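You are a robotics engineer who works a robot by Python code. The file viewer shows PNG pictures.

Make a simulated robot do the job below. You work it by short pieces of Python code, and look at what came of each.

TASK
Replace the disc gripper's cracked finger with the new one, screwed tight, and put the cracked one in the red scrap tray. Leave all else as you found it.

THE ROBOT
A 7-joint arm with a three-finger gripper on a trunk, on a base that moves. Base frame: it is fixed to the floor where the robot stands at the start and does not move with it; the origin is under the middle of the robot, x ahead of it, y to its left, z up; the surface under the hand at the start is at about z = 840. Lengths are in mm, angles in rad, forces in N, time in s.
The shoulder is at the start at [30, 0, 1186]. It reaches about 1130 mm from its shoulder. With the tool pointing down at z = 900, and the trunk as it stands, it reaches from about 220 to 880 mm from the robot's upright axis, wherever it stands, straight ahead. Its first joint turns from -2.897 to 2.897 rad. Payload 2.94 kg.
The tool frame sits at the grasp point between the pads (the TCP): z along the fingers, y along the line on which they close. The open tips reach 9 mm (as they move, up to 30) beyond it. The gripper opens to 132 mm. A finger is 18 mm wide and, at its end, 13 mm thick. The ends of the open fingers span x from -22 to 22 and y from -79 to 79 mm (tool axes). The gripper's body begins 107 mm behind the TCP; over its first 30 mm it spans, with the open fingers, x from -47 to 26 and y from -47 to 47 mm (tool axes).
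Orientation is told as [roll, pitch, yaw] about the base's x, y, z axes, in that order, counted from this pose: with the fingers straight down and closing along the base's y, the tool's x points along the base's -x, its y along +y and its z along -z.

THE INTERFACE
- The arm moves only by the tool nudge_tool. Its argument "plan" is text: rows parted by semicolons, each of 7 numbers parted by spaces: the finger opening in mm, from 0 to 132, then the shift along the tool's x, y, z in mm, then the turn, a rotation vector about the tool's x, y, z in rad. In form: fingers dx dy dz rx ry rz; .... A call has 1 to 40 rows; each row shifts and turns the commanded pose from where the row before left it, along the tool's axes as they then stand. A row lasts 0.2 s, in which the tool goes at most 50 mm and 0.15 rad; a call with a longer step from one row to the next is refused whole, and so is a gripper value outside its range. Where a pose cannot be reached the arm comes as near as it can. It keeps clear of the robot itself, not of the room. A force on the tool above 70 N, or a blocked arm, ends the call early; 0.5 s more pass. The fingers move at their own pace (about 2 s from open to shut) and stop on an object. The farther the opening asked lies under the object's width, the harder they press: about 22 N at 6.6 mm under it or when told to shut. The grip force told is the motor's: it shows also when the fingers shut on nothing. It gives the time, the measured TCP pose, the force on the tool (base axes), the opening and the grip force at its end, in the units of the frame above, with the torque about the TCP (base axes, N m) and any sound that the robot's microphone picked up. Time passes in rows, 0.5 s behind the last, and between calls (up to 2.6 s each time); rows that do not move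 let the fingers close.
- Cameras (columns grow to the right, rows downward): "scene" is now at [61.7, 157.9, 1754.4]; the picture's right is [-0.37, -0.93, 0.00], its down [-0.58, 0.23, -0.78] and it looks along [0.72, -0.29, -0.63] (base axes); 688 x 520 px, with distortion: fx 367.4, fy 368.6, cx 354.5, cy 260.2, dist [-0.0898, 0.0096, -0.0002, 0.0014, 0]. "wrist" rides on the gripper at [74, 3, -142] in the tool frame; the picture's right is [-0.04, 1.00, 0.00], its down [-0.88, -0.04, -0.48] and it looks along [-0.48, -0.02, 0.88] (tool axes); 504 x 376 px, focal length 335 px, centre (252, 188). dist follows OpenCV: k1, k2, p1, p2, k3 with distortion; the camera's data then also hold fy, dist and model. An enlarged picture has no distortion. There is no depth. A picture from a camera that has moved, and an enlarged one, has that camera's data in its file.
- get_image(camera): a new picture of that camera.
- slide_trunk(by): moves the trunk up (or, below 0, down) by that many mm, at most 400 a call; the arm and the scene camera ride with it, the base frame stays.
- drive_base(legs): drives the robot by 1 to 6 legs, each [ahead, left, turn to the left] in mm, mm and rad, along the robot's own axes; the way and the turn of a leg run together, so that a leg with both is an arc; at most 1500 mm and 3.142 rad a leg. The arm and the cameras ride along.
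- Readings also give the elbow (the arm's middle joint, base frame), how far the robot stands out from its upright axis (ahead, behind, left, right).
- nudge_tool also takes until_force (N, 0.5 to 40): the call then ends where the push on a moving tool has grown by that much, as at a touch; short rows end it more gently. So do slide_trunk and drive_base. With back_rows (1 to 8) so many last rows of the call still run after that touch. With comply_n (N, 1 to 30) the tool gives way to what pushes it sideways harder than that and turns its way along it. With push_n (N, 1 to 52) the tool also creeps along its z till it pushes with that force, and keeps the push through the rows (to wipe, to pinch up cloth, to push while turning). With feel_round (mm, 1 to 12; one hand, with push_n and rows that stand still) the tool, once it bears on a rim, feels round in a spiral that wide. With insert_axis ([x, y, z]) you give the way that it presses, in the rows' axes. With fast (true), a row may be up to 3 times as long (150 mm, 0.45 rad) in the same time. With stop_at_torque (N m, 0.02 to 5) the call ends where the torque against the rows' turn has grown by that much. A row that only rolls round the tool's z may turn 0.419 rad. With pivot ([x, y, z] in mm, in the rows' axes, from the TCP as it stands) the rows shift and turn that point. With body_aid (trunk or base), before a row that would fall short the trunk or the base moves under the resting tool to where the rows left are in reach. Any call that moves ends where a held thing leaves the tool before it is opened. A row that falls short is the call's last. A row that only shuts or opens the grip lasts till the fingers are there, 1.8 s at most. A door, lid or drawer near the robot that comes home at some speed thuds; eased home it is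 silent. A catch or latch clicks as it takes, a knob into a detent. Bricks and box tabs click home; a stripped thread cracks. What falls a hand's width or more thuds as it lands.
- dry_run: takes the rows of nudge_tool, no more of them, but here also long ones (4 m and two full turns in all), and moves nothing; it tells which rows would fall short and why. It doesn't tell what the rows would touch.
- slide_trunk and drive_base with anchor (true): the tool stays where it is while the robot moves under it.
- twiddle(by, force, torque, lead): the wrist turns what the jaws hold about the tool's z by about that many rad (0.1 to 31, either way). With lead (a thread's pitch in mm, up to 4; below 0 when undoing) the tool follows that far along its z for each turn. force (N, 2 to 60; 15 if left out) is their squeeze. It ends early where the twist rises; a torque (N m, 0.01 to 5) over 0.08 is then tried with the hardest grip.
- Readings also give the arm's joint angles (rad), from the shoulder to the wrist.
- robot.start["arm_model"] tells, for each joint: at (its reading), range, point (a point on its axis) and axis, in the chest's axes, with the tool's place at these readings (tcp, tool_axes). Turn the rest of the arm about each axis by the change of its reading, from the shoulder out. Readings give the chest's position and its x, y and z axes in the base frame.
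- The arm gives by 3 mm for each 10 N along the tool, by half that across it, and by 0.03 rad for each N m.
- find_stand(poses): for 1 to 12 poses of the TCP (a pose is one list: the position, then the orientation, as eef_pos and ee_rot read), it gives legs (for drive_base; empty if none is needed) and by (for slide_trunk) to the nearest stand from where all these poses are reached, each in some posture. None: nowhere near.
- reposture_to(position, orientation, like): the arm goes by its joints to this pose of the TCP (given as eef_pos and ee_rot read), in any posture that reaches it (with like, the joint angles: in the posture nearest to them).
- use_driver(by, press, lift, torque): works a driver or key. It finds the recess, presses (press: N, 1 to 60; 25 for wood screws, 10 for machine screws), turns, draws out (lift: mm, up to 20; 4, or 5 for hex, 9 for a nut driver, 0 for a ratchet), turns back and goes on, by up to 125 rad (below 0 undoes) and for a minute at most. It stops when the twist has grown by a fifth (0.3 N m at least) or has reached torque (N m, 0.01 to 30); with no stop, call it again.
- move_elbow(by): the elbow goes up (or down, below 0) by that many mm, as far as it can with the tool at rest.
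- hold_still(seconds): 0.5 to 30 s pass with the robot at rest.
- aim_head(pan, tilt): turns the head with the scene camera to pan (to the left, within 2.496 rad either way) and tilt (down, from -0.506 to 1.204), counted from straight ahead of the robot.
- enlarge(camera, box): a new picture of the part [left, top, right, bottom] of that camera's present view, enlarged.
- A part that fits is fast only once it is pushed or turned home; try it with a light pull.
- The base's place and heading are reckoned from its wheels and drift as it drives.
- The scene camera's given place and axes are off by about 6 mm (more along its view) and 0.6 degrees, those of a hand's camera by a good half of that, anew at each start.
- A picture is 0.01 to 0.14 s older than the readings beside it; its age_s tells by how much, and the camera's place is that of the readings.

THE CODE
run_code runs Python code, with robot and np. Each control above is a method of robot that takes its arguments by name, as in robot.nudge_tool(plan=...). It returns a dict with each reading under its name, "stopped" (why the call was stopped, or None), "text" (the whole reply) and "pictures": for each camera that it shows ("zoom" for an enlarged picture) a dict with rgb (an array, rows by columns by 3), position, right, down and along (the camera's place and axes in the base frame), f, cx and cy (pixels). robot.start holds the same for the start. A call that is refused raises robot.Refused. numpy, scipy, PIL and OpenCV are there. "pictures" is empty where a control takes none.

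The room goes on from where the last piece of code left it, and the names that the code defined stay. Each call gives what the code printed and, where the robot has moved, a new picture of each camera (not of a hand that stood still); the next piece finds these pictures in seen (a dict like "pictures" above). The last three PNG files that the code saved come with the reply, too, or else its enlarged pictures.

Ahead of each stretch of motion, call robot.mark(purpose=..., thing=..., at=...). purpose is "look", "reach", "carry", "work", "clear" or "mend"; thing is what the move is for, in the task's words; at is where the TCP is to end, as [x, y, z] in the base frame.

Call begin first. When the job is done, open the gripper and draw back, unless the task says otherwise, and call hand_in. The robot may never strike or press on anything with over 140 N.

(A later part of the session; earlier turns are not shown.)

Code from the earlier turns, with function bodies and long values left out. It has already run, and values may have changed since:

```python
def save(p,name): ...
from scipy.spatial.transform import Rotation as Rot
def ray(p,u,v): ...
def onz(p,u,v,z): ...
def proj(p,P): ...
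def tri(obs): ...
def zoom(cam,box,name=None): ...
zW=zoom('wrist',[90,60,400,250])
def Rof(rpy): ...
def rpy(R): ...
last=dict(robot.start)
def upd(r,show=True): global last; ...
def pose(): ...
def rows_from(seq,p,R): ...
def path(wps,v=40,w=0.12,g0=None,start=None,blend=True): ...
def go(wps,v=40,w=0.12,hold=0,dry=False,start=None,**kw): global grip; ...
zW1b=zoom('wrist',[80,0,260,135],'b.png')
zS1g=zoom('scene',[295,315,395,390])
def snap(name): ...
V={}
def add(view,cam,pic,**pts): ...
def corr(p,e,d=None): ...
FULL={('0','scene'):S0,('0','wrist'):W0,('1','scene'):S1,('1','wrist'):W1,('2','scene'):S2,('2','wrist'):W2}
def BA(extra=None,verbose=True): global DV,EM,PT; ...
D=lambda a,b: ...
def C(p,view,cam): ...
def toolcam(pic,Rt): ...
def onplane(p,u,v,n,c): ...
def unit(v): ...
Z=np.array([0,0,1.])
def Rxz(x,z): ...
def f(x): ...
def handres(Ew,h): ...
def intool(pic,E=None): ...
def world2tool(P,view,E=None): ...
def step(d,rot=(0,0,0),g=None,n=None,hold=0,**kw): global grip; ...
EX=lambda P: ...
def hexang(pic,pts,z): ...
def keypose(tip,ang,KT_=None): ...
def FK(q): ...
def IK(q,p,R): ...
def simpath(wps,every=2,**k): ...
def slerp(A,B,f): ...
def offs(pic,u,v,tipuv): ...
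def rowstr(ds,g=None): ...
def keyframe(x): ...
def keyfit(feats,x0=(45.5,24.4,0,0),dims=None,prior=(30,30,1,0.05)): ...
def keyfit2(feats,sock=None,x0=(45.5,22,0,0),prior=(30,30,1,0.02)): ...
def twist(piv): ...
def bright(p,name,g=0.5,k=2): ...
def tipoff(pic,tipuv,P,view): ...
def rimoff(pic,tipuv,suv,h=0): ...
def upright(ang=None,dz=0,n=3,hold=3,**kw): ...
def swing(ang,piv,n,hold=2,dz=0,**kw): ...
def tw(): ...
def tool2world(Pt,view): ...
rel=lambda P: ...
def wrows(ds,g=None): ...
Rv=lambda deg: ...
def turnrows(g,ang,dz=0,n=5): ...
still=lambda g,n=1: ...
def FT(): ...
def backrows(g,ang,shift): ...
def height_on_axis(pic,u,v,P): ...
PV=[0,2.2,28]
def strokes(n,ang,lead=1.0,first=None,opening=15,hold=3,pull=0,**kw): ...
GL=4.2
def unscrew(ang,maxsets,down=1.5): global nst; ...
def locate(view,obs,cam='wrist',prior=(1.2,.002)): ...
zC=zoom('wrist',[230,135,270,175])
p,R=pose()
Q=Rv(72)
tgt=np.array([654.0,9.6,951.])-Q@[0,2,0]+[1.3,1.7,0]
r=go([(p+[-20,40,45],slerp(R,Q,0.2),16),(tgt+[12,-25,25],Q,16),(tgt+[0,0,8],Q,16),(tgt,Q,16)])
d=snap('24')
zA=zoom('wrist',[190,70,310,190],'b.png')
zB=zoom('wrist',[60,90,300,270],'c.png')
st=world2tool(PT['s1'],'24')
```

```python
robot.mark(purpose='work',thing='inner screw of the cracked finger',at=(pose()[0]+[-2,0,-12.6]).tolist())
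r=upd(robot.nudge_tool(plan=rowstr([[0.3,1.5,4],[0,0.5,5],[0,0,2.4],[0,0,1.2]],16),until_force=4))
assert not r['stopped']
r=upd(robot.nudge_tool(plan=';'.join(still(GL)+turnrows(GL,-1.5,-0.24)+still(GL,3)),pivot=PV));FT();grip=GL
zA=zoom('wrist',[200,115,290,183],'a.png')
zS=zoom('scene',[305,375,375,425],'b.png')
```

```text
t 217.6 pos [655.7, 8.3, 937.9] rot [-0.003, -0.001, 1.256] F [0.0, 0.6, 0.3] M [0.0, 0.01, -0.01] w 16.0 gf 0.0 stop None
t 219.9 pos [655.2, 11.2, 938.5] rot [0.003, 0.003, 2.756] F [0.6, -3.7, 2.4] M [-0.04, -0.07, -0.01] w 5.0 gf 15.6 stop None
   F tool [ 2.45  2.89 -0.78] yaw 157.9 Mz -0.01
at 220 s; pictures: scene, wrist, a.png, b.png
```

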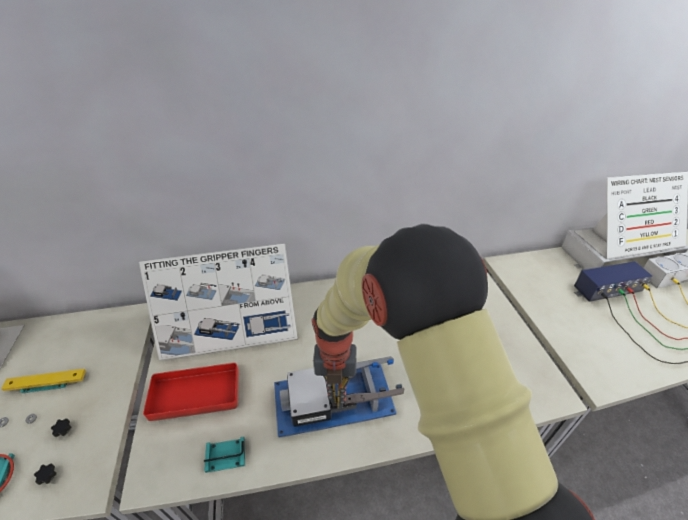

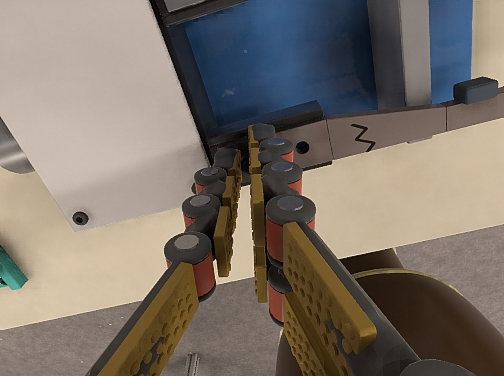

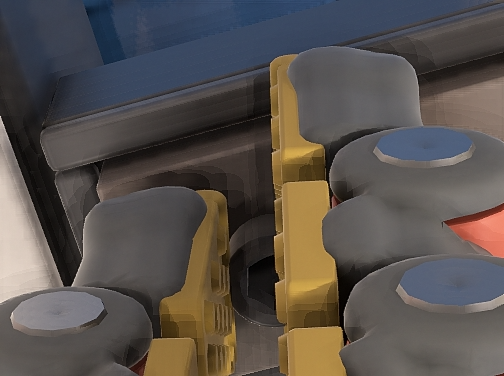

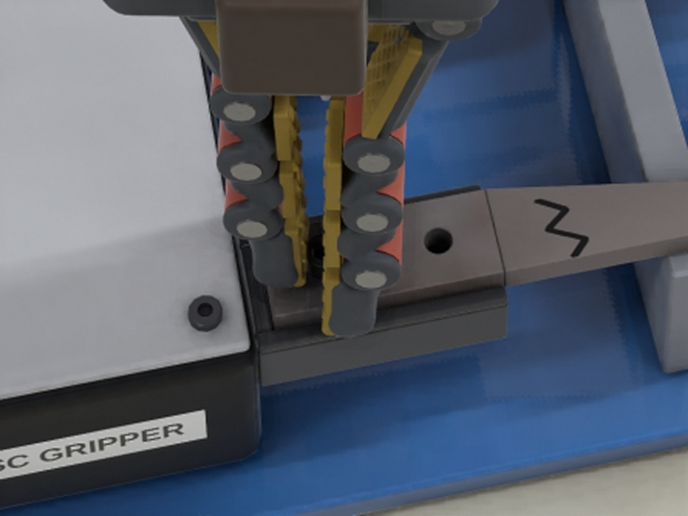

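```python
def ease(ang):
    n=int(np.ceil(abs(ang)/0.40))+1;wt=np.ones(n);wt[0]=wt[-1]=0.52;return wt/wt.sum()
def rot_rows(g,ang,shift=(0,0,0)):
    a=0;rows=[]
    for w in ease(ang):
        d=Rot.from_rotvec([0,0,-a]).apply(np.array(shift,float)*w);rows.append('%.1f %.3f %.3f %.3f 0 0 %.4f'%(g,*d,ang*w));a+=ang*w
    return rows
def stroke(ang,back=None,dz_back=0,dz=None,centre=0.25,opening=15,hold=3,**kw):
    p,R=pose();F=R.T@np.array(last.get('mean force',[0,0,0]));sh=np.clip(F[:2]*centre,-1,1)
    back=-ang if back is None else back
    dz=ang/2/np.pi if dz is None else dz
    rows=still(opening)+rot_rows(opening,back,[sh[0],sh[1],dz_back])+still(GL)+rot_rows(GL,ang,[0,0,dz])+still(GL,hold)
    r=upd(robot.nudge_tool(plan=';'.join(rows),pivot=PV,**kw));FT()
    if r['stopped'] and not kw: raise RuntimeError(r['stopped'])
    return r
turned=1.5
for i in range(3):
    r=stroke(-4.4,dz_back=0.3 if i else 0,centre=0.25 if i==0 else 0.1);turned+=4.4
    if np.linalg.norm(r['mean force'])>9: break
zA=zoom('wrist',[200,115,290,183],'a.png')
zS=zoom('scene',[305,375,375,425],'b.png')
```

```text
t 227.9 pos [654.0, 11.0, 940.0] rot [-0.001, 0.008, 2.756] F [2.8, -2.3, 0.0] M [-0.02, -0.07, -0.02] w 6.0 gf 3.5 stop None
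   F tool [ 2.81  0.94 -0.11] yaw 157.9 Mz -0.02
t 236.3 pos [656.0, 10.7, 942.4] rot [0.003, 0.001, 2.756] F [0.0, -0.7, 2.3] M [-0.01, 0.0, -0.01] w 4.1 gf 0.2 stop stopped in row 29: the held thing left the tool; the commanded pose is now the measured one
   F tool [-0.51  0.69  0.88] yaw 157.9 Mz -0.01
Traceback (most recent call last):
  File "code81", line 19, in <module>
    r=stroke(-4.4,dz_back=0.3 if i else 0,centre=0.25 if i==0 else 0.1);turned+=4.4
  File "code81", line 15, in stroke
    if r['stopped'] and not kw: raise RuntimeError(r['stopped'])
                                ^^^^^^^^^^^^^^^^^^^^^^^^^^^^^^^^
RuntimeError: stopped in row 29: the held thing left the tool; the commanded pose is now the measured one
at 236 s; pictures: scene, wrist
```

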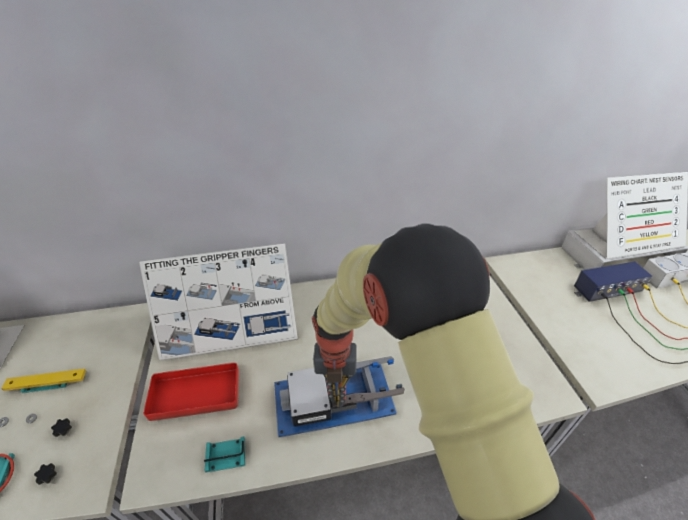

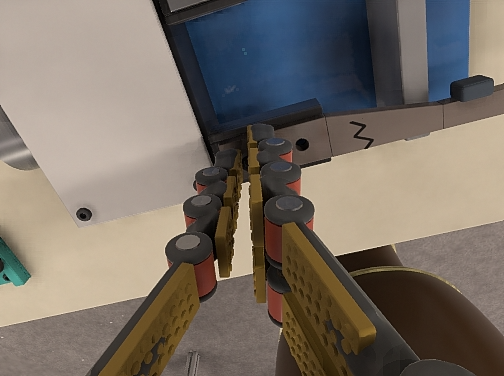

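```python
print(last['text'])
zA=zoom('wrist',[200,115,290,183]);bright(zA,'a.png',k=2)
zS=zoom('scene',[320,380,360,410],'b.png')
```

```text
time_s: 236.3
eef_pos: [656.0, 10.7, 942.4]
ee_rot: [0.003, 0.001, 2.756]
contact_force: [0.0, -0.7, 2.3]
mean force: [-0.73, -0.45, -0.88]
moment: [-0.01, 0.0, -0.01]
grip_width: 4.1
grasp_force: 0.2
joint angles: [-0.023, 0.148, 0.663, 1.733, 0.0, 0.595, -2.733]
elbow: [383.2, 5.0, 1531.4]
joints allow a turn about the tool's z of: [5.585, -0.175]
trunk travel left (down, up): [-250.0, 290.0]
robot x, y, heading: [131.1, -2.0, 0.003]
stands out: [617.0, 285.0, 275.0, 270.0]
chest position: [136.1, 0.8, 1185.3]
chest axes: [[1.0, -0.0007, -0.004], [0.0007, 1.0, -0.0009], [0.004, 0.0009, 1.0]]
head pan, tilt: [-0.382, 0.675]
stopped in row 29: the held thing left the tool; the commanded pose is now the measured one
at 236 s; pictures: a.png, b.png
```

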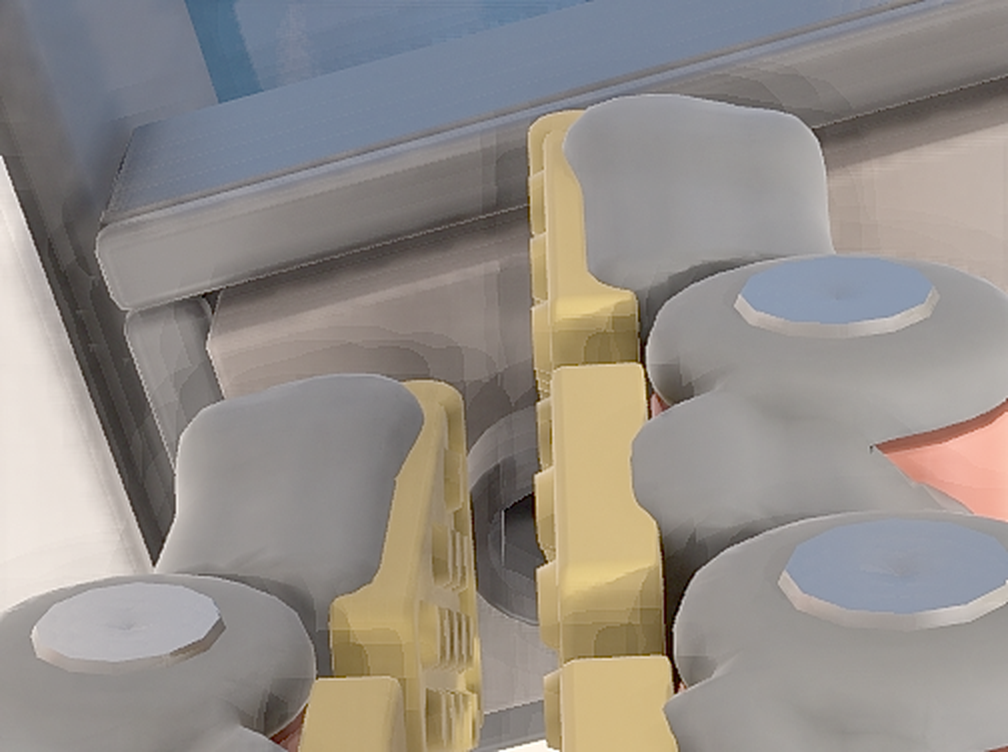

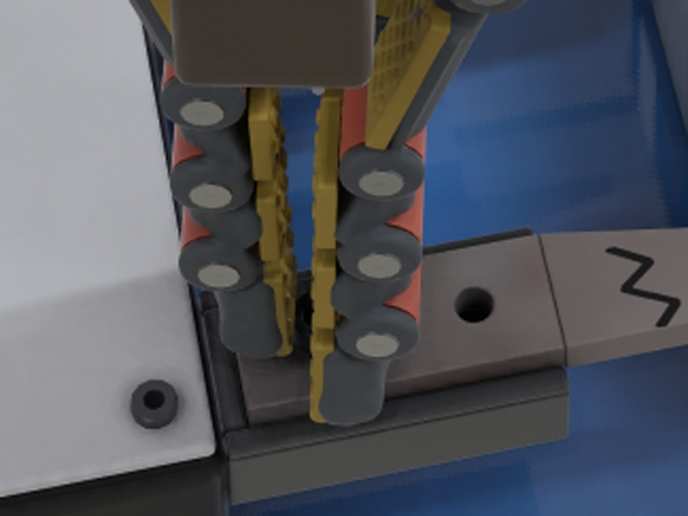

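```python
turned=10.3
def zerr(z0): return last['eef_pos'][2]-(z0+turned/2/np.pi)
robot.mark(purpose='work',thing='inner screw of the cracked finger',at=[655,11,941])
last['mean force']=[0,0,0]
r=stroke(-4.4,dz_back=3.0);turned+=4.4;print(zerr(937.5))
zA=zoom('wrist',[200,115,290,183],'a.png')
```

```text
t 243.7 pos [655.6, 11.0, 939.9] rot [0.003, -0.003, 2.755] F [-0.4, -2.9, 2.4] M [-0.09, 0.03, -0.03] w 5.5 gf 4.0 stop None
   F tool [-0.09  1.48 -2.45] yaw 157.8 Mz -0.03
0.060422336549095235
at 244 s; pictures: scene, wrist, a.png
```

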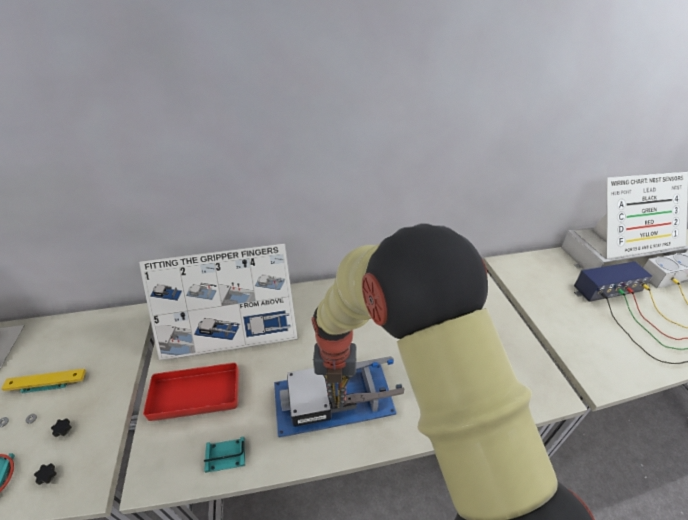

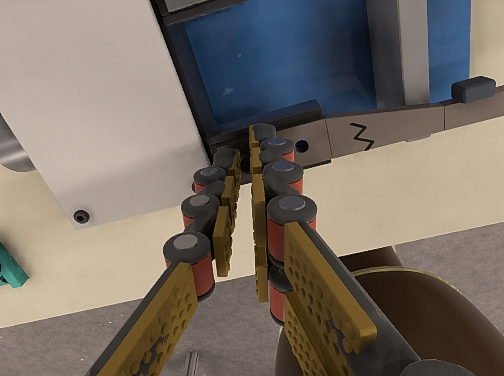

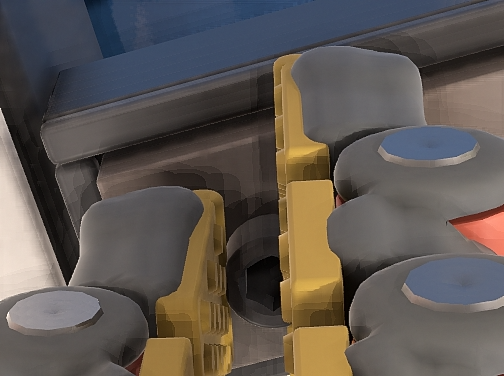

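```python
for i in range(4):
    r=stroke(-4.4,dz_back=float(np.clip(0.7*zerr(937.2),-0.5,1.5)),centre=0.1);turned+=4.4;print(turned,zerr(937.2))
    if np.linalg.norm(r['mean force'])>9: break
zA=zoom('wrist',[200,115,290,183],'a.png')
zS=zoom('scene',[320,380,360,410],'b.png')
```

```text
t 250.9 pos [655.4, 11.9, 941.3] rot [0.003, -0.005, 2.753] F [-2.3, 0.6, -0.3] M [0.02, 0.04, -0.02] w 5.5 gf 4.0 stop None
   F tool [-2.44  0.52 -0.32] yaw 157.7 Mz -0.02
19.1 1.0601405869447262
t 258.5 pos [655.3, 11.9, 941.8] rot [0.005, -0.004, 2.752] F [0.0, -0.5, 1.3] M [-0.03, 0.03, -0.01] w 5.5 gf 3.8 stop None
   F tool [-0.69  0.66 -1.57] yaw 157.7 Mz -0.01
23.5 0.8598588373404255
t 265.9 pos [655.0, 12.2, 941.8] rot [-0.003, 0.001, 2.754] F [0.5, -0.1, 1.4] M [-0.02, -0.01, 0.02] w 5.5 gf 4.6 stop None
   F tool [ 0.42  0.97 -1.89] yaw 157.8 Mz 0.02
27.9 0.15957708773601098
t 273.9 pos [655.2, 12.2, 941.7] rot [-0.002, -0.003, 2.756] F [0.2, -1.1, 1.5] M [-0.01, 0.05, 0.01] w 6.2 gf 4.5 stop None
   F tool [-0.09  0.15  0.06] yaw 157.9 Mz 0.01
32.3 -0.6407046618681989
at 274 s; pictures: scene, wrist, a.png, b.png
```

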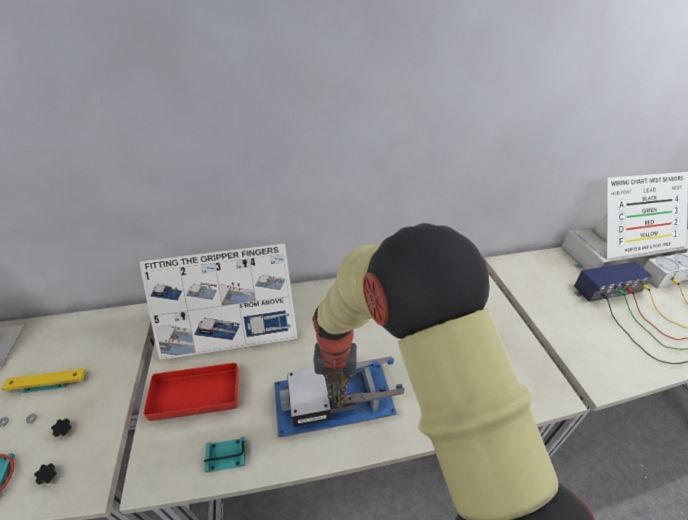

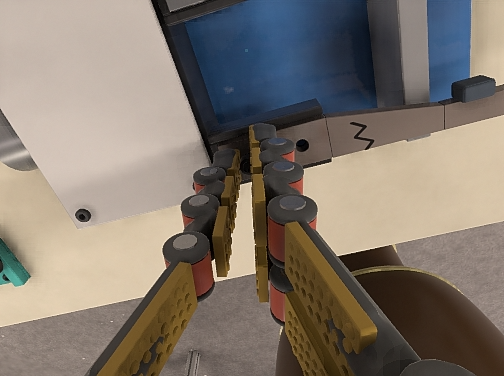

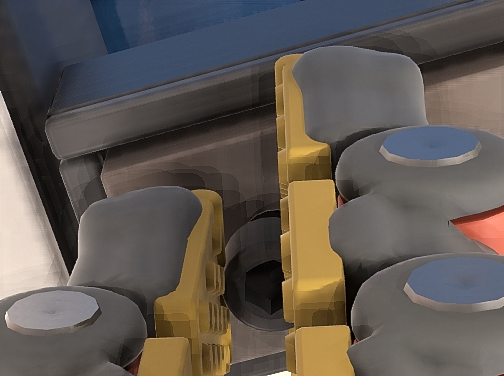

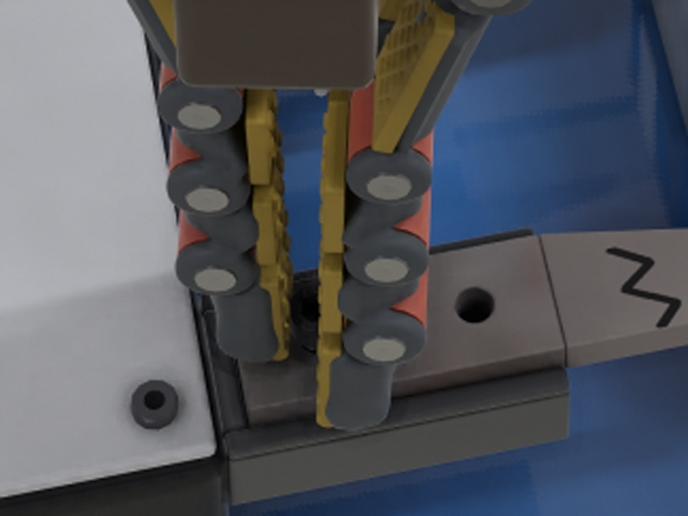

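```python
for i in range(3):
    r=stroke(-4.4,dz_back=0 if i==0 else 1.8,dz=-2.5,centre=0.1);turned+=4.4;print(turned,zerr(937.2))
    if -r['mean force'][2]<1.3: break
zA=zoom('wrist',[200,115,290,183],'a.png')
zS=zoom('scene',[320,380,360,410],'b.png')
```

```text
t 281.2 pos [655.3, 12.1, 943.0] rot [-0.003, 0.0, 2.756] F [0.1, -0.8, -0.9] M [0.06, 0.0, 0.02] w 6.2 gf 3.8 stop None
   F tool [0.18 0.54 0.34] yaw 157.9 Mz 0.02
36.699999999999996 -0.0409864114726588
at 281 s; pictures: scene, wrist, a.png, b.png
```

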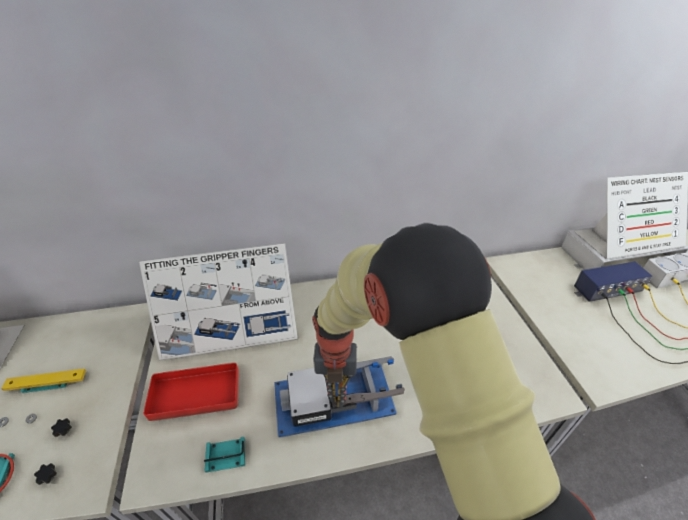

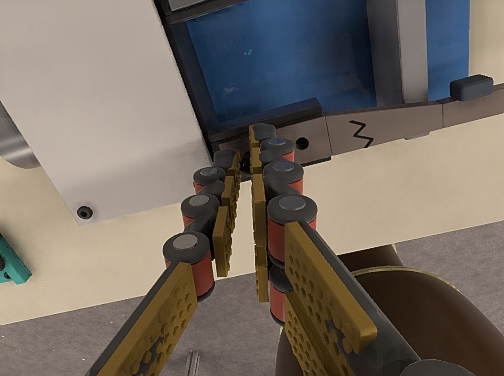

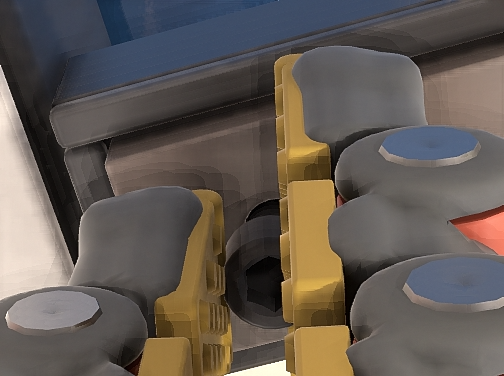

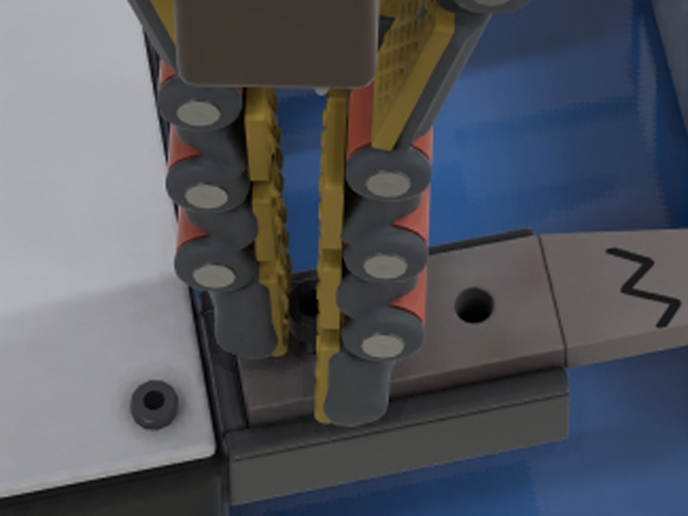

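```python
r=upd(robot.nudge_tool(plan=rowstr([[0,0,-1.0]]*4+[[0,0,0]]*3,GL),until_force=3.5));FT()
zA=zoom('wrist',[200,115,290,183],'a.png')
zS=zoom('scene',[320,380,360,410],'b.png')
```

```text
t 282.7 pos [655.1, 11.5, 946.6] rot [-0.003, 0.0, 2.755] F [0.0, 0.6, -0.6] M [-0.03, 0.0, 0.03] w 6.2 gf 4.4 stop None
   F tool [-0.17 -0.13 -0.13] yaw 157.8 Mz 0.03
at 283 s; pictures: scene, wrist, a.png, b.png
```

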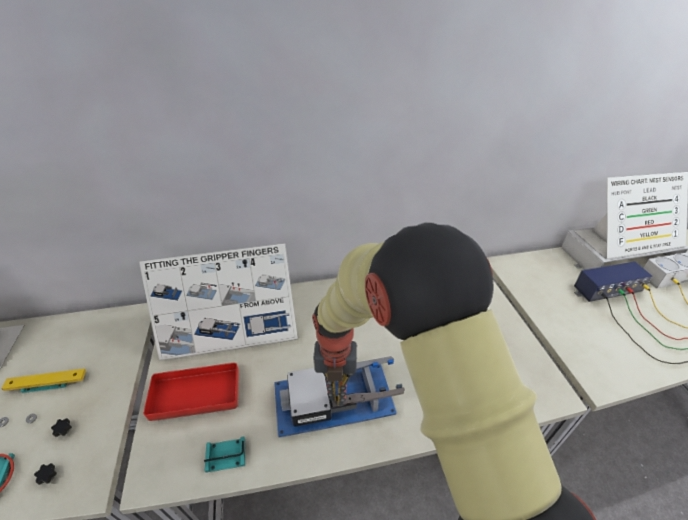

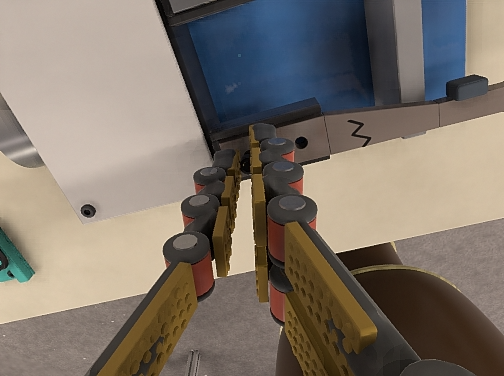

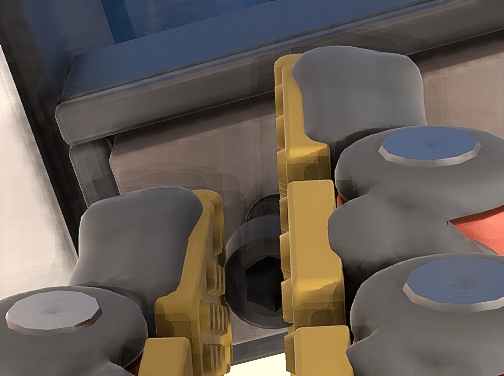

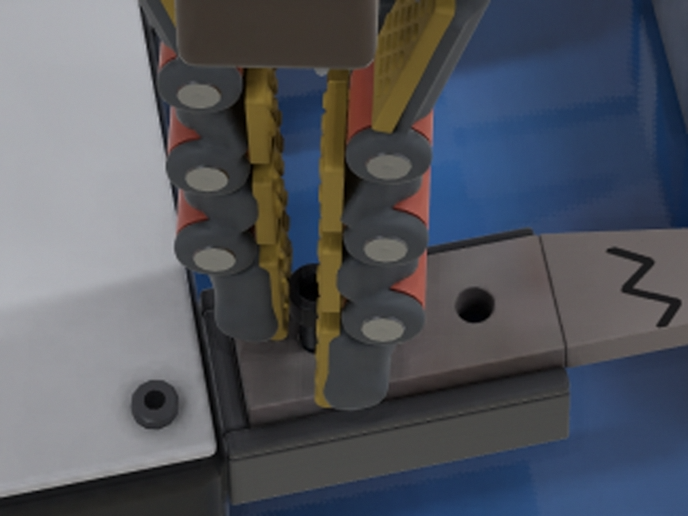

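```python
p,R=pose();Q=Rv(81)
q=np.array([827.0,-371.3,902.5])
robot.mark(purpose='carry',thing='inner screw',at=(q-[0,0,17]).tolist())
seq=[(GL,p+[0,0,h],R) for h in (3,9,18,30)]
s2_,_,_=path([(p+[25,-45,48],slerp(R,Q,0.15),GL),(q+[-14,35,52],slerp(R,Q,0.92),GL),(q+[0,0,15],Q,GL),(q,Q,GL)],v=33,start=(p+[0,0,30],R))
r=upd(robot.nudge_tool(plan=rows_from(seq+s2_,p,R)))
d=snap('25');FULL[('25','wrist')]=d['wrist']
zB=zoom('wrist',[200,0,420,165],'b.png')
zC=zoom('wrist',[230,135,270,175]);bright(zC,'a.png',g=0.5,k=2)
zS=zoom('scene',[414,312,450,339],'c.png')
```

```text
t 287.8 pos [826.0, -370.3, 903.8] rot [0.003, 0.006, 1.415] F [0.1, 0.5, -0.3] M [-0.02, -0.03, -0.01] w 6.2 gf 4.0 stop None
25 cam in tool [  73.42    2.29 -141.86]
at 288 s; pictures: scene, wrist, b.png, a.png, c.png
```

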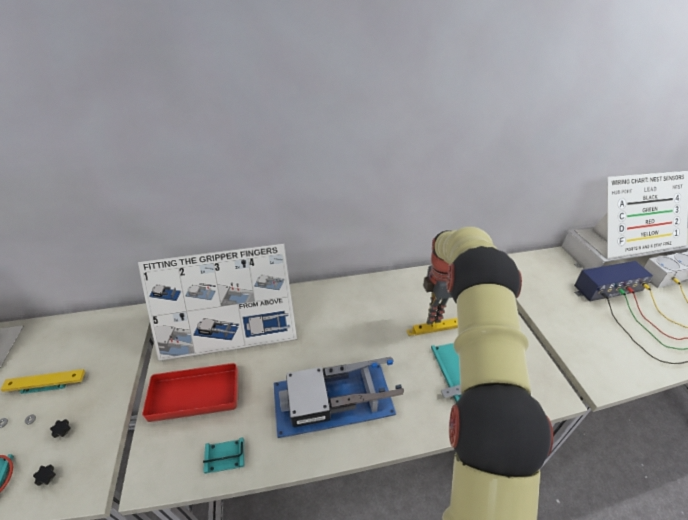

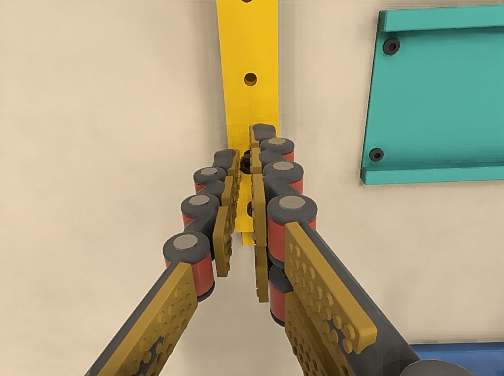

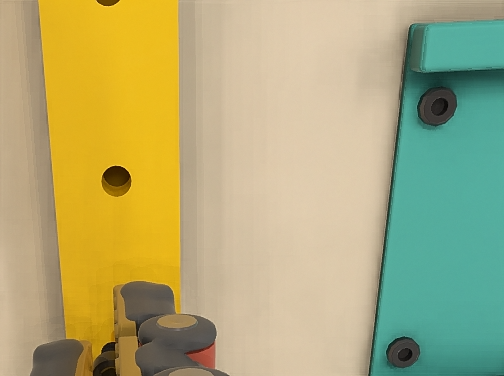

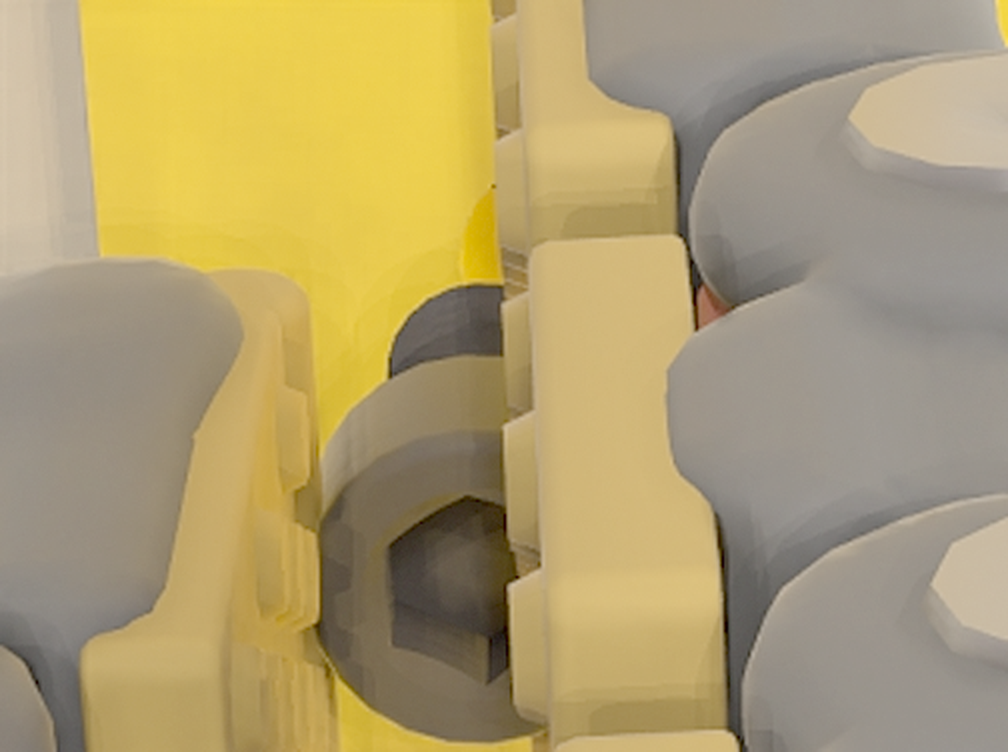

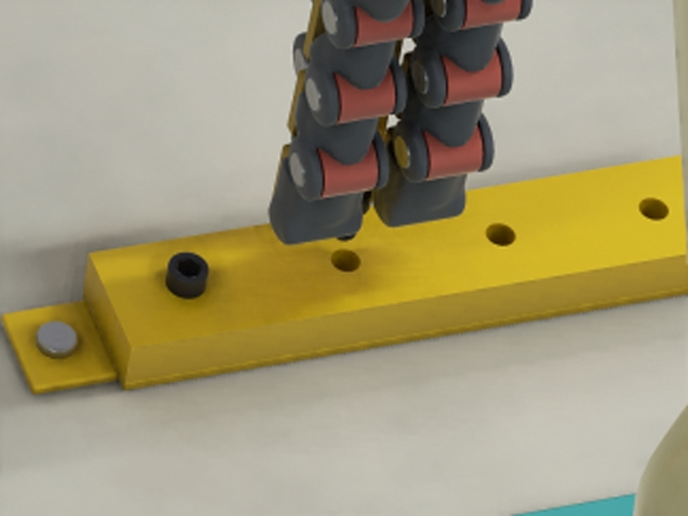

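```python
locate('25',[('h3',zB,116.5,181),('rk1',zB,404,353),('rk2',zB,438,106)],prior=(3,.004))
ht=world2tool(PT['h2'],'25');print('hole in tool',ht)
t=intool(zC)
top=onplane(t,478/2,590/2,[1,0,0],0);print('head top',top)
tip=onplane(t,484/2,374/2,[0,0,1],top[2]+18);print('tip',tip,'offset',ht-tip)
print('hole seen',onplane(t,570/2,260/2,[0,0,1],ht[2]))
```

```text
view 25 [ 1.56 -2.72  0.07] [ 0.07  0.06 -0.14] res [-0.5  -0.81  0.88 -0.3  -0.28  1.05]
hole in tool [-0.12  3.95 50.72]
head top [ 0.    1.45 25.06]
tip [-0.9   1.25 43.06] offset [0.78 2.7  7.67]
hole seen [-0.29  3.89 50.72]
at 288 s; pictures: none, as the robot has not moved
```

```python
r=step([0.6,2.1,5.7],n=2)
zC=zoom('wrist',[230,135,270,175]);bright(zC,'a.png',g=0.5,k=2)
```

```text
t 288.6 pos [825.6, -371.1, 899.1] rot [0.003, 0.006, 1.415] F [-0.8, 0.1, 1.0] M [-0.02, 0.0, 0.0] w 6.2 gf 3.9 stop None
at 289 s; pictures: scene, wrist, a.png
```

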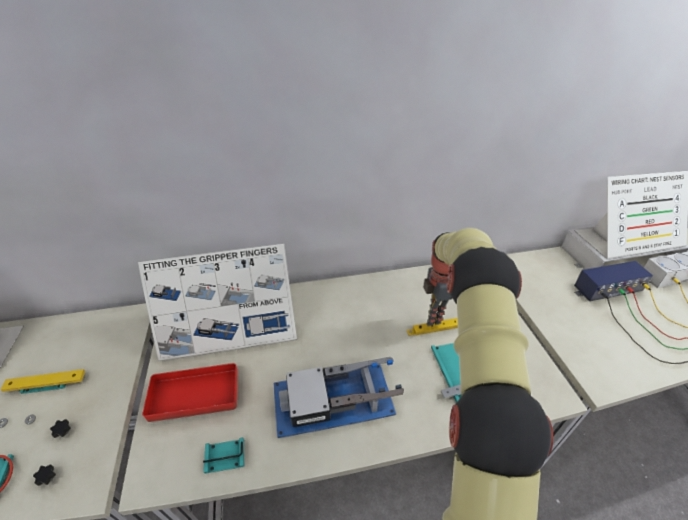

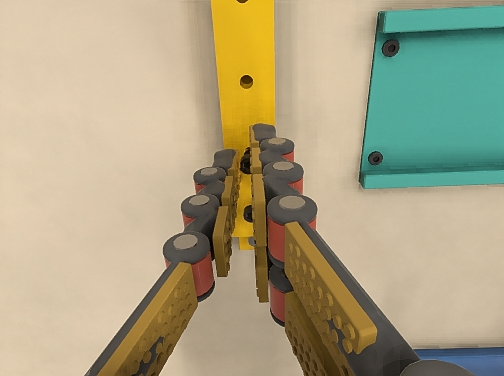

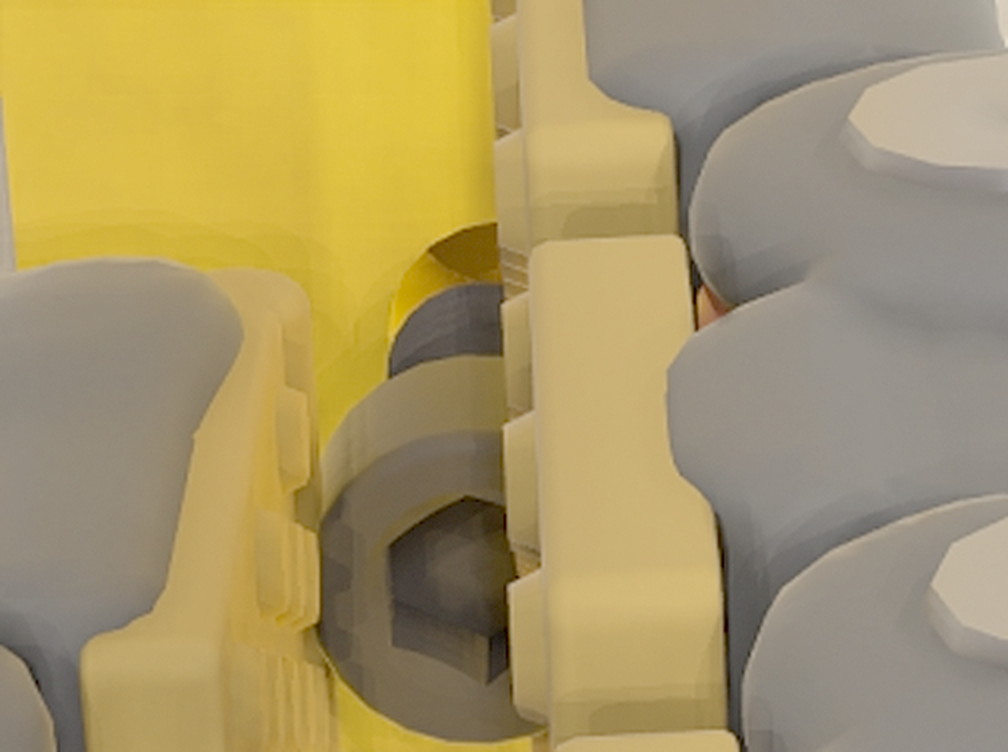

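```python
r=upd(robot.nudge_tool(plan=rowstr([[0.5,0.45,0.5]]+[[0,0,1.0]]*4+[[0,0,2.0]]*5),until_force=2.5))
zC=zoom('wrist',[230,135,270,175]);bright(zC,'a.png',g=0.5,k=1)
zS=zoom('scene',[414,312,450,339],'c.png')
```

```text
t 291.4 pos [823.8, -374.0, 885.1] rot [0.003, 0.006, 1.415] F [0.5, 0.1, 0.2] M [0.02, 0.03, 0.0] w 5.7 gf 3.8 stop stopped in row 10: the force on the tool changed by as much as was asked; the commanded pose now lies on the row's line, as far along as the tool got
at 291 s; pictures: scene, wrist, a.png, c.png
```

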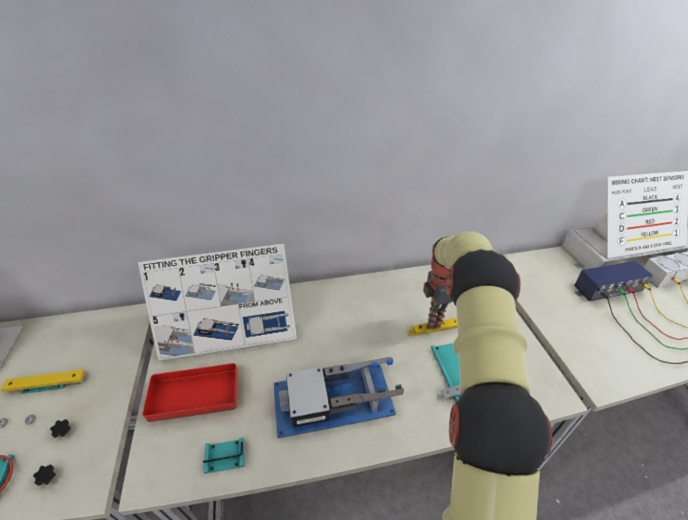

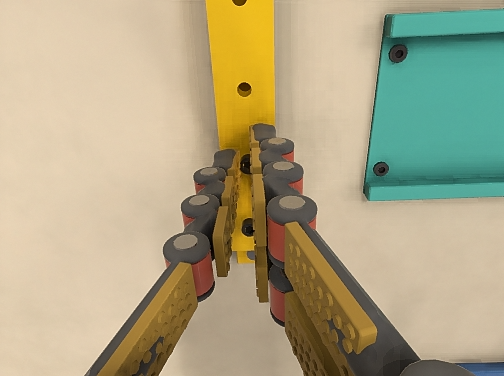

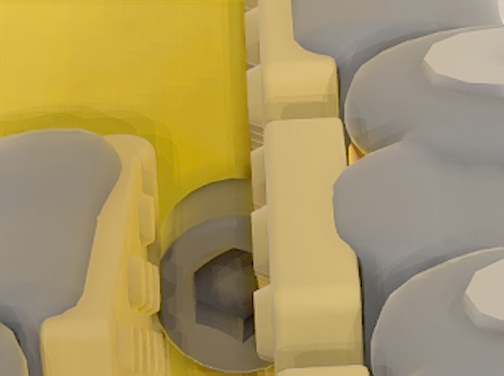

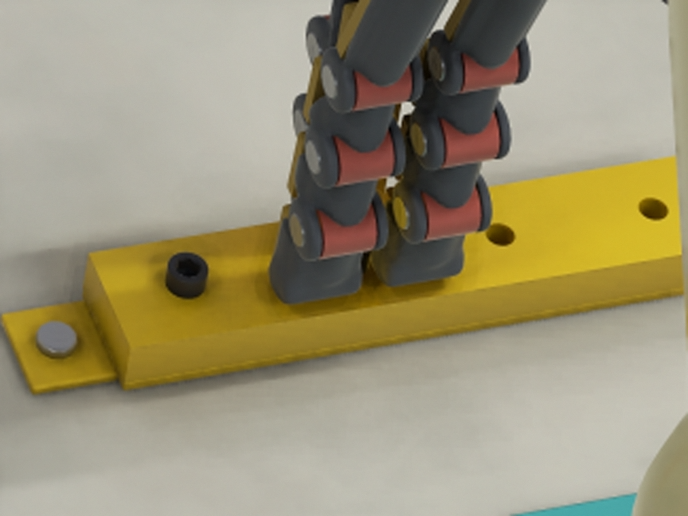

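```python
P_H2=pose()[0].copy()
fe=unit(np.r_[(PT['s2']-PT['s1'])[:2],0]);fn=np.cross(Z,fe);print(fe,fn,np.degrees(np.arctan2(-fe[1],-fe[0])))
F0=np.r_[PT['s1'][:2],908.55]
frel=lambda P:np.array([fe,fn,Z])@(P-F0)
a=C(zW,'0','wrist')
for n,uv,z in [('taper end out',(131,127),908.5),('taper end in',(130,146),908.5),('tip',(28,131),908.5),('root end in',(298,181),908.5),('root end out',(301,147),908.5),('pad1',(109,153),908.5),('pad2',(45,146),908.5)]: print(n,frel(onz(a,*uv,z)))
b=C(zS1g,'1','scene')
print('bar near corners',frel(tri([(a,137,119),(b,410,311)])[0]),frel(tri([(a,156,121),(b,441,308)])[0]),frel(tri([(a,156,121),(b,410,311)])[0]),frel(tri([(a,137,119),(b,441,308)])[0]))
for uv in [(298,271),(304,320),(305,331),(306,343),(305,363)]: print(uv,frel(onz(b,*uv,908.5)),frel(onplane(b,*uv,fn,fn@F0-12)),frel(onplane(b,*uv,fn,fn@F0-16.5)))
a=C(zW1b,'1','wrist');N0=PT['n1'];ne=unit(np.r_[(PT['n2']-PT['n1'])[:2],0]);nn=np.cross(Z,ne)
for uv in [(470,86),(468,146),(329,78),(329,138),(184,70),(187,107),(26,62),(21,82),(24,97)]: print('new',uv,np.array([ne,nn,Z])@(onz(a,*uv,N0[2])-N0))
print(ne,np.degrees(np.arctan2(-ne[1],-ne[0])))
robot.mark(purpose='clear',thing='inner screw',at=(P_H2+[0,0,28]).tolist())
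r=upd(robot.nudge_tool(plan='16 0 0 0 0 0 0; 16 0 0 -4 0 0 0; 16 0 0 -10 0 0 0; 16 0 0 -14 0 0 0'));grip=16
```

```text
[-0.15 -0.99  0.  ] [ 0.99 -0.15  0.  ] 81.30568902214553
taper end out [103.64 -13.86  -0.05]
taper end in [104.45  -0.2   -0.05]
tip [174.32  -3.37  -0.05]
root end in [-15.34  12.93  -0.05]
root end out [-14.   -12.37  -0.05]
pad1 [119.17   6.51  -0.05]
pad2 [163.53   6.22  -0.05]
bar near corners [ 91.46 -24.39  11.74] [ 93.58 -19.7    0.15] [ 86.39 -21.42   5.23] [ 99.65 -20.43   2.06]
(298, 271) [47.13 11.1  -0.05] [ 43.34 -12.    31.38] [ 42.6 -16.5  37.5]
(304, 320) [ 45.13 -12.9   -0.05] [ 45.28 -12.    -1.32] [ 44.52 -16.5    5.05]
(305, 331) [ 44.55 -18.14  -0.05] [ 45.58 -12.    -8.81] [ 44.83 -16.5   -2.39]
(306, 343) [ 43.89 -23.8   -0.05] [ 45.88 -12.   -17.06] [ 45.12 -16.5  -10.57]
(305, 363) [ 41.77 -32.9   -0.05] [ 45.27 -12.   -30.65] [ 44.52 -16.5  -24.06]
new (470, 86) [-14.98 -11.84   0.  ]
new (468, 146) [-15.08  11.81   0.  ]
new (329, 78) [ 44.48 -12.15   0.  ]
new (329, 138) [45.19 11.38  0.  ]
new (184, 70) [105.29 -12.37   0.  ]
new (187, 107) [105.48   1.88   0.  ]
new (26, 62) [171.22 -12.34   0.  ]
new (21, 82) [174.72  -4.59   0.  ]
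new (24, 97) [174.52   1.18   0.  ]
[-0.09 -1.    0.  ] 84.74001843392358
t 293.1 pos [824.4, -372.7, 912.4] rot [0.005, 0.004, 1.415] F [-1.4, 0.1, -0.9] M [0.01, 0.01, -0.02] w 16.1 gf 0.0 stop None
at 293 s; pictures: scene, wrist
```

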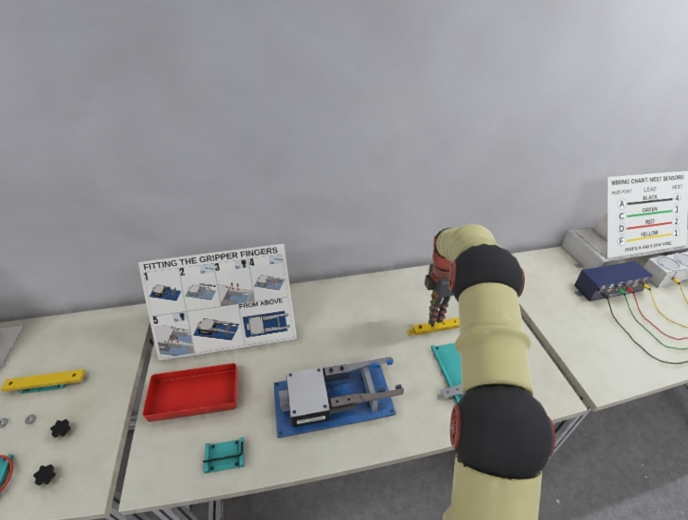

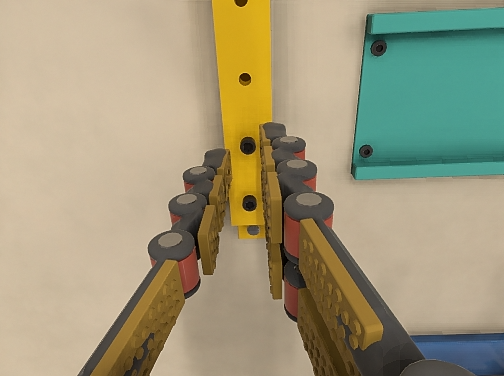

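```python
p,R=pose();Q=Rv(81.3)
GP=F0+70*fe-1.35*fn;tgt=np.r_[GP[:2]+[1,1.6],950.]
robot.mark(purpose='reach',thing='cracked finger',at=(tgt-[0,0,20]).tolist())
r=go([(p+[-25,45,42],Q,34),(tgt+[12,-22,22],Q,34),(tgt+[0,0,7],Q,34),(tgt,Q,34)])
d=snap('26');FULL[('26','wrist')]=d['wrist']
zA=zoom('wrist',[160,100,340,280],'a.png')
zB=zoom('wrist',[40,160,300,355],'b.png')
```

```text
t 296.7 pos [644.4, -57.5, 949.5] rot [-0.004, -0.004, 1.415] F [-0.3, -0.5, 0.0] M [-0.02, -0.01, -0.03] w 33.8 gf 0.0 stop None
26 cam in tool [  74.74    3.9  -141.92]
at 297 s; pictures: scene, wrist, a.png, b.png
```

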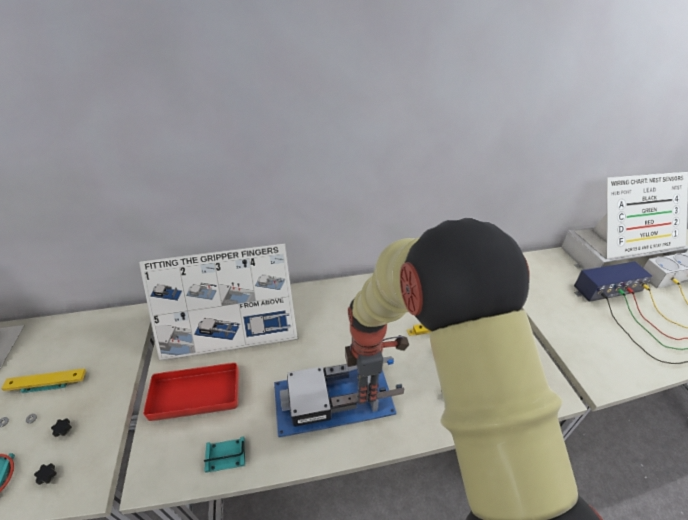

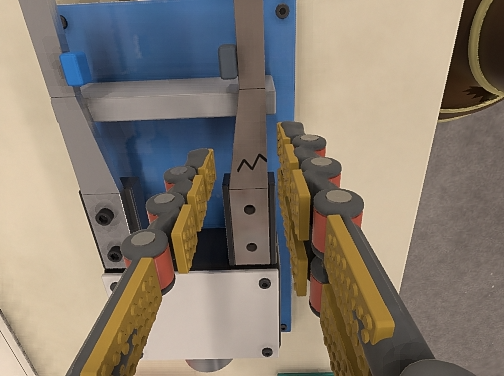

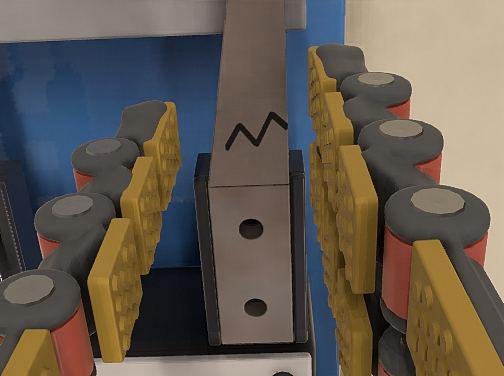

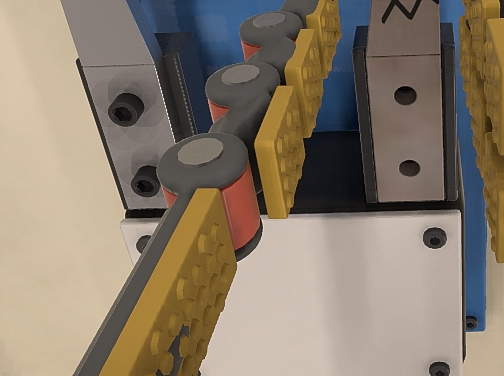

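```python
W=V['26']['wrist']
locate('26',[('f2',zB,122,114),('f1',zB,144,187),('c2',zB,434,240),('c1',zB,439,370),('p1',W,282,12)],prior=(3,.004))
a=C(zA,'26','wrist')
HO1=onz(a,255.5,307.5,908.55);HO2=onz(a,251,229,908.55);print(HO1,HO2,frel(HO1),frel(HO2))
print('grip pt',world2tool(GP,'26'),'axis',world2tool(GP+fe,'26')-world2tool(GP,'26'))
for uv in [(209,187),(289,185),(222,343),(293,342),(196,176),(208,175),(291,173),(304,172)]: print(uv,frel(onz(a,*uv,908.55)),frel(onz(a,*uv,905)))
```

```text
view 26 [-0.22  0.3  -0.43] [ 0.19  0.07 -0.07] res [ 0.82  0.89  1.11 -0.25 -0.68 -1.26 -1.38  1.79 -0.41 -1.75]
[653.64   9.62 908.55] [648.98 -19.99 908.55] [ 0.05 -0.39  0.  ] [30.02 -0.51  0.  ]
grip pt [ 1.63  0.44 43.11] axis [ 1. -0. -0.]
(209, 187) [45.08 11.06  0.  ] [43.16 11.46 -3.55]
(289, 185) [ 44.7  -12.44   0.  ] [ 42.77 -12.5   -3.55]
(222, 343) [-14.37  11.54   0.  ] [-17.46  11.95  -3.55]
(293, 342) [-14.93 -12.17   0.  ] [-18.03 -12.23  -3.55]
(196, 176) [48.89 14.55  0.  ] [47.04 15.02 -3.55]
(208, 175) [49.06 11.03  0.  ] [47.22 11.43 -3.55]
(291, 173) [ 48.64 -13.13   0.  ] [ 46.78 -13.2   -3.55]
(304, 172) [ 48.79 -16.9    0.  ] [ 46.94 -17.05  -3.55]
at 297 s; pictures: none, as the robot has not moved
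```

```python
r=upd(robot.nudge_tool(plan=rowstr([[1.0,0.3,6],[0.4,0.1,7],[0,0,4],[0,0,1.7]],34),until_force=4))
assert not r['stopped']
r=step([0,0,0],g=0,n=1,hold=2);FT()
P_FGRIP=pose()[0].copy()
d=snap('27');FULL[('27','wrist')]=d['wrist']
zA=zoom('wrist',[160,100,340,280],'a.png')
zS=zoom('scene',[335,375,415,435],'b.png')
```

```text
t 297.9 pos [642.8, -58.2, 930.7] rot [-0.004, -0.002, 1.415] F [0.5, 0.0, -0.3] M [0.0, 0.0, -0.06] w 33.8 gf 0.1 stop None
t 299.3 pos [642.9, -58.5, 930.5] rot [-0.002, -0.002, 1.415] F [-0.5, 0.4, 0.4] M [-0.04, 0.03, -0.02] w 21.6 gf 21.8 stop None
   F tool [ 0.18  0.25 -0.3 ] yaw 81.1 Mz -0.02
27 cam in tool [  73.42    3.02 -143.25]
at 299 s; pictures: scene, wrist, a.png, b.png
```

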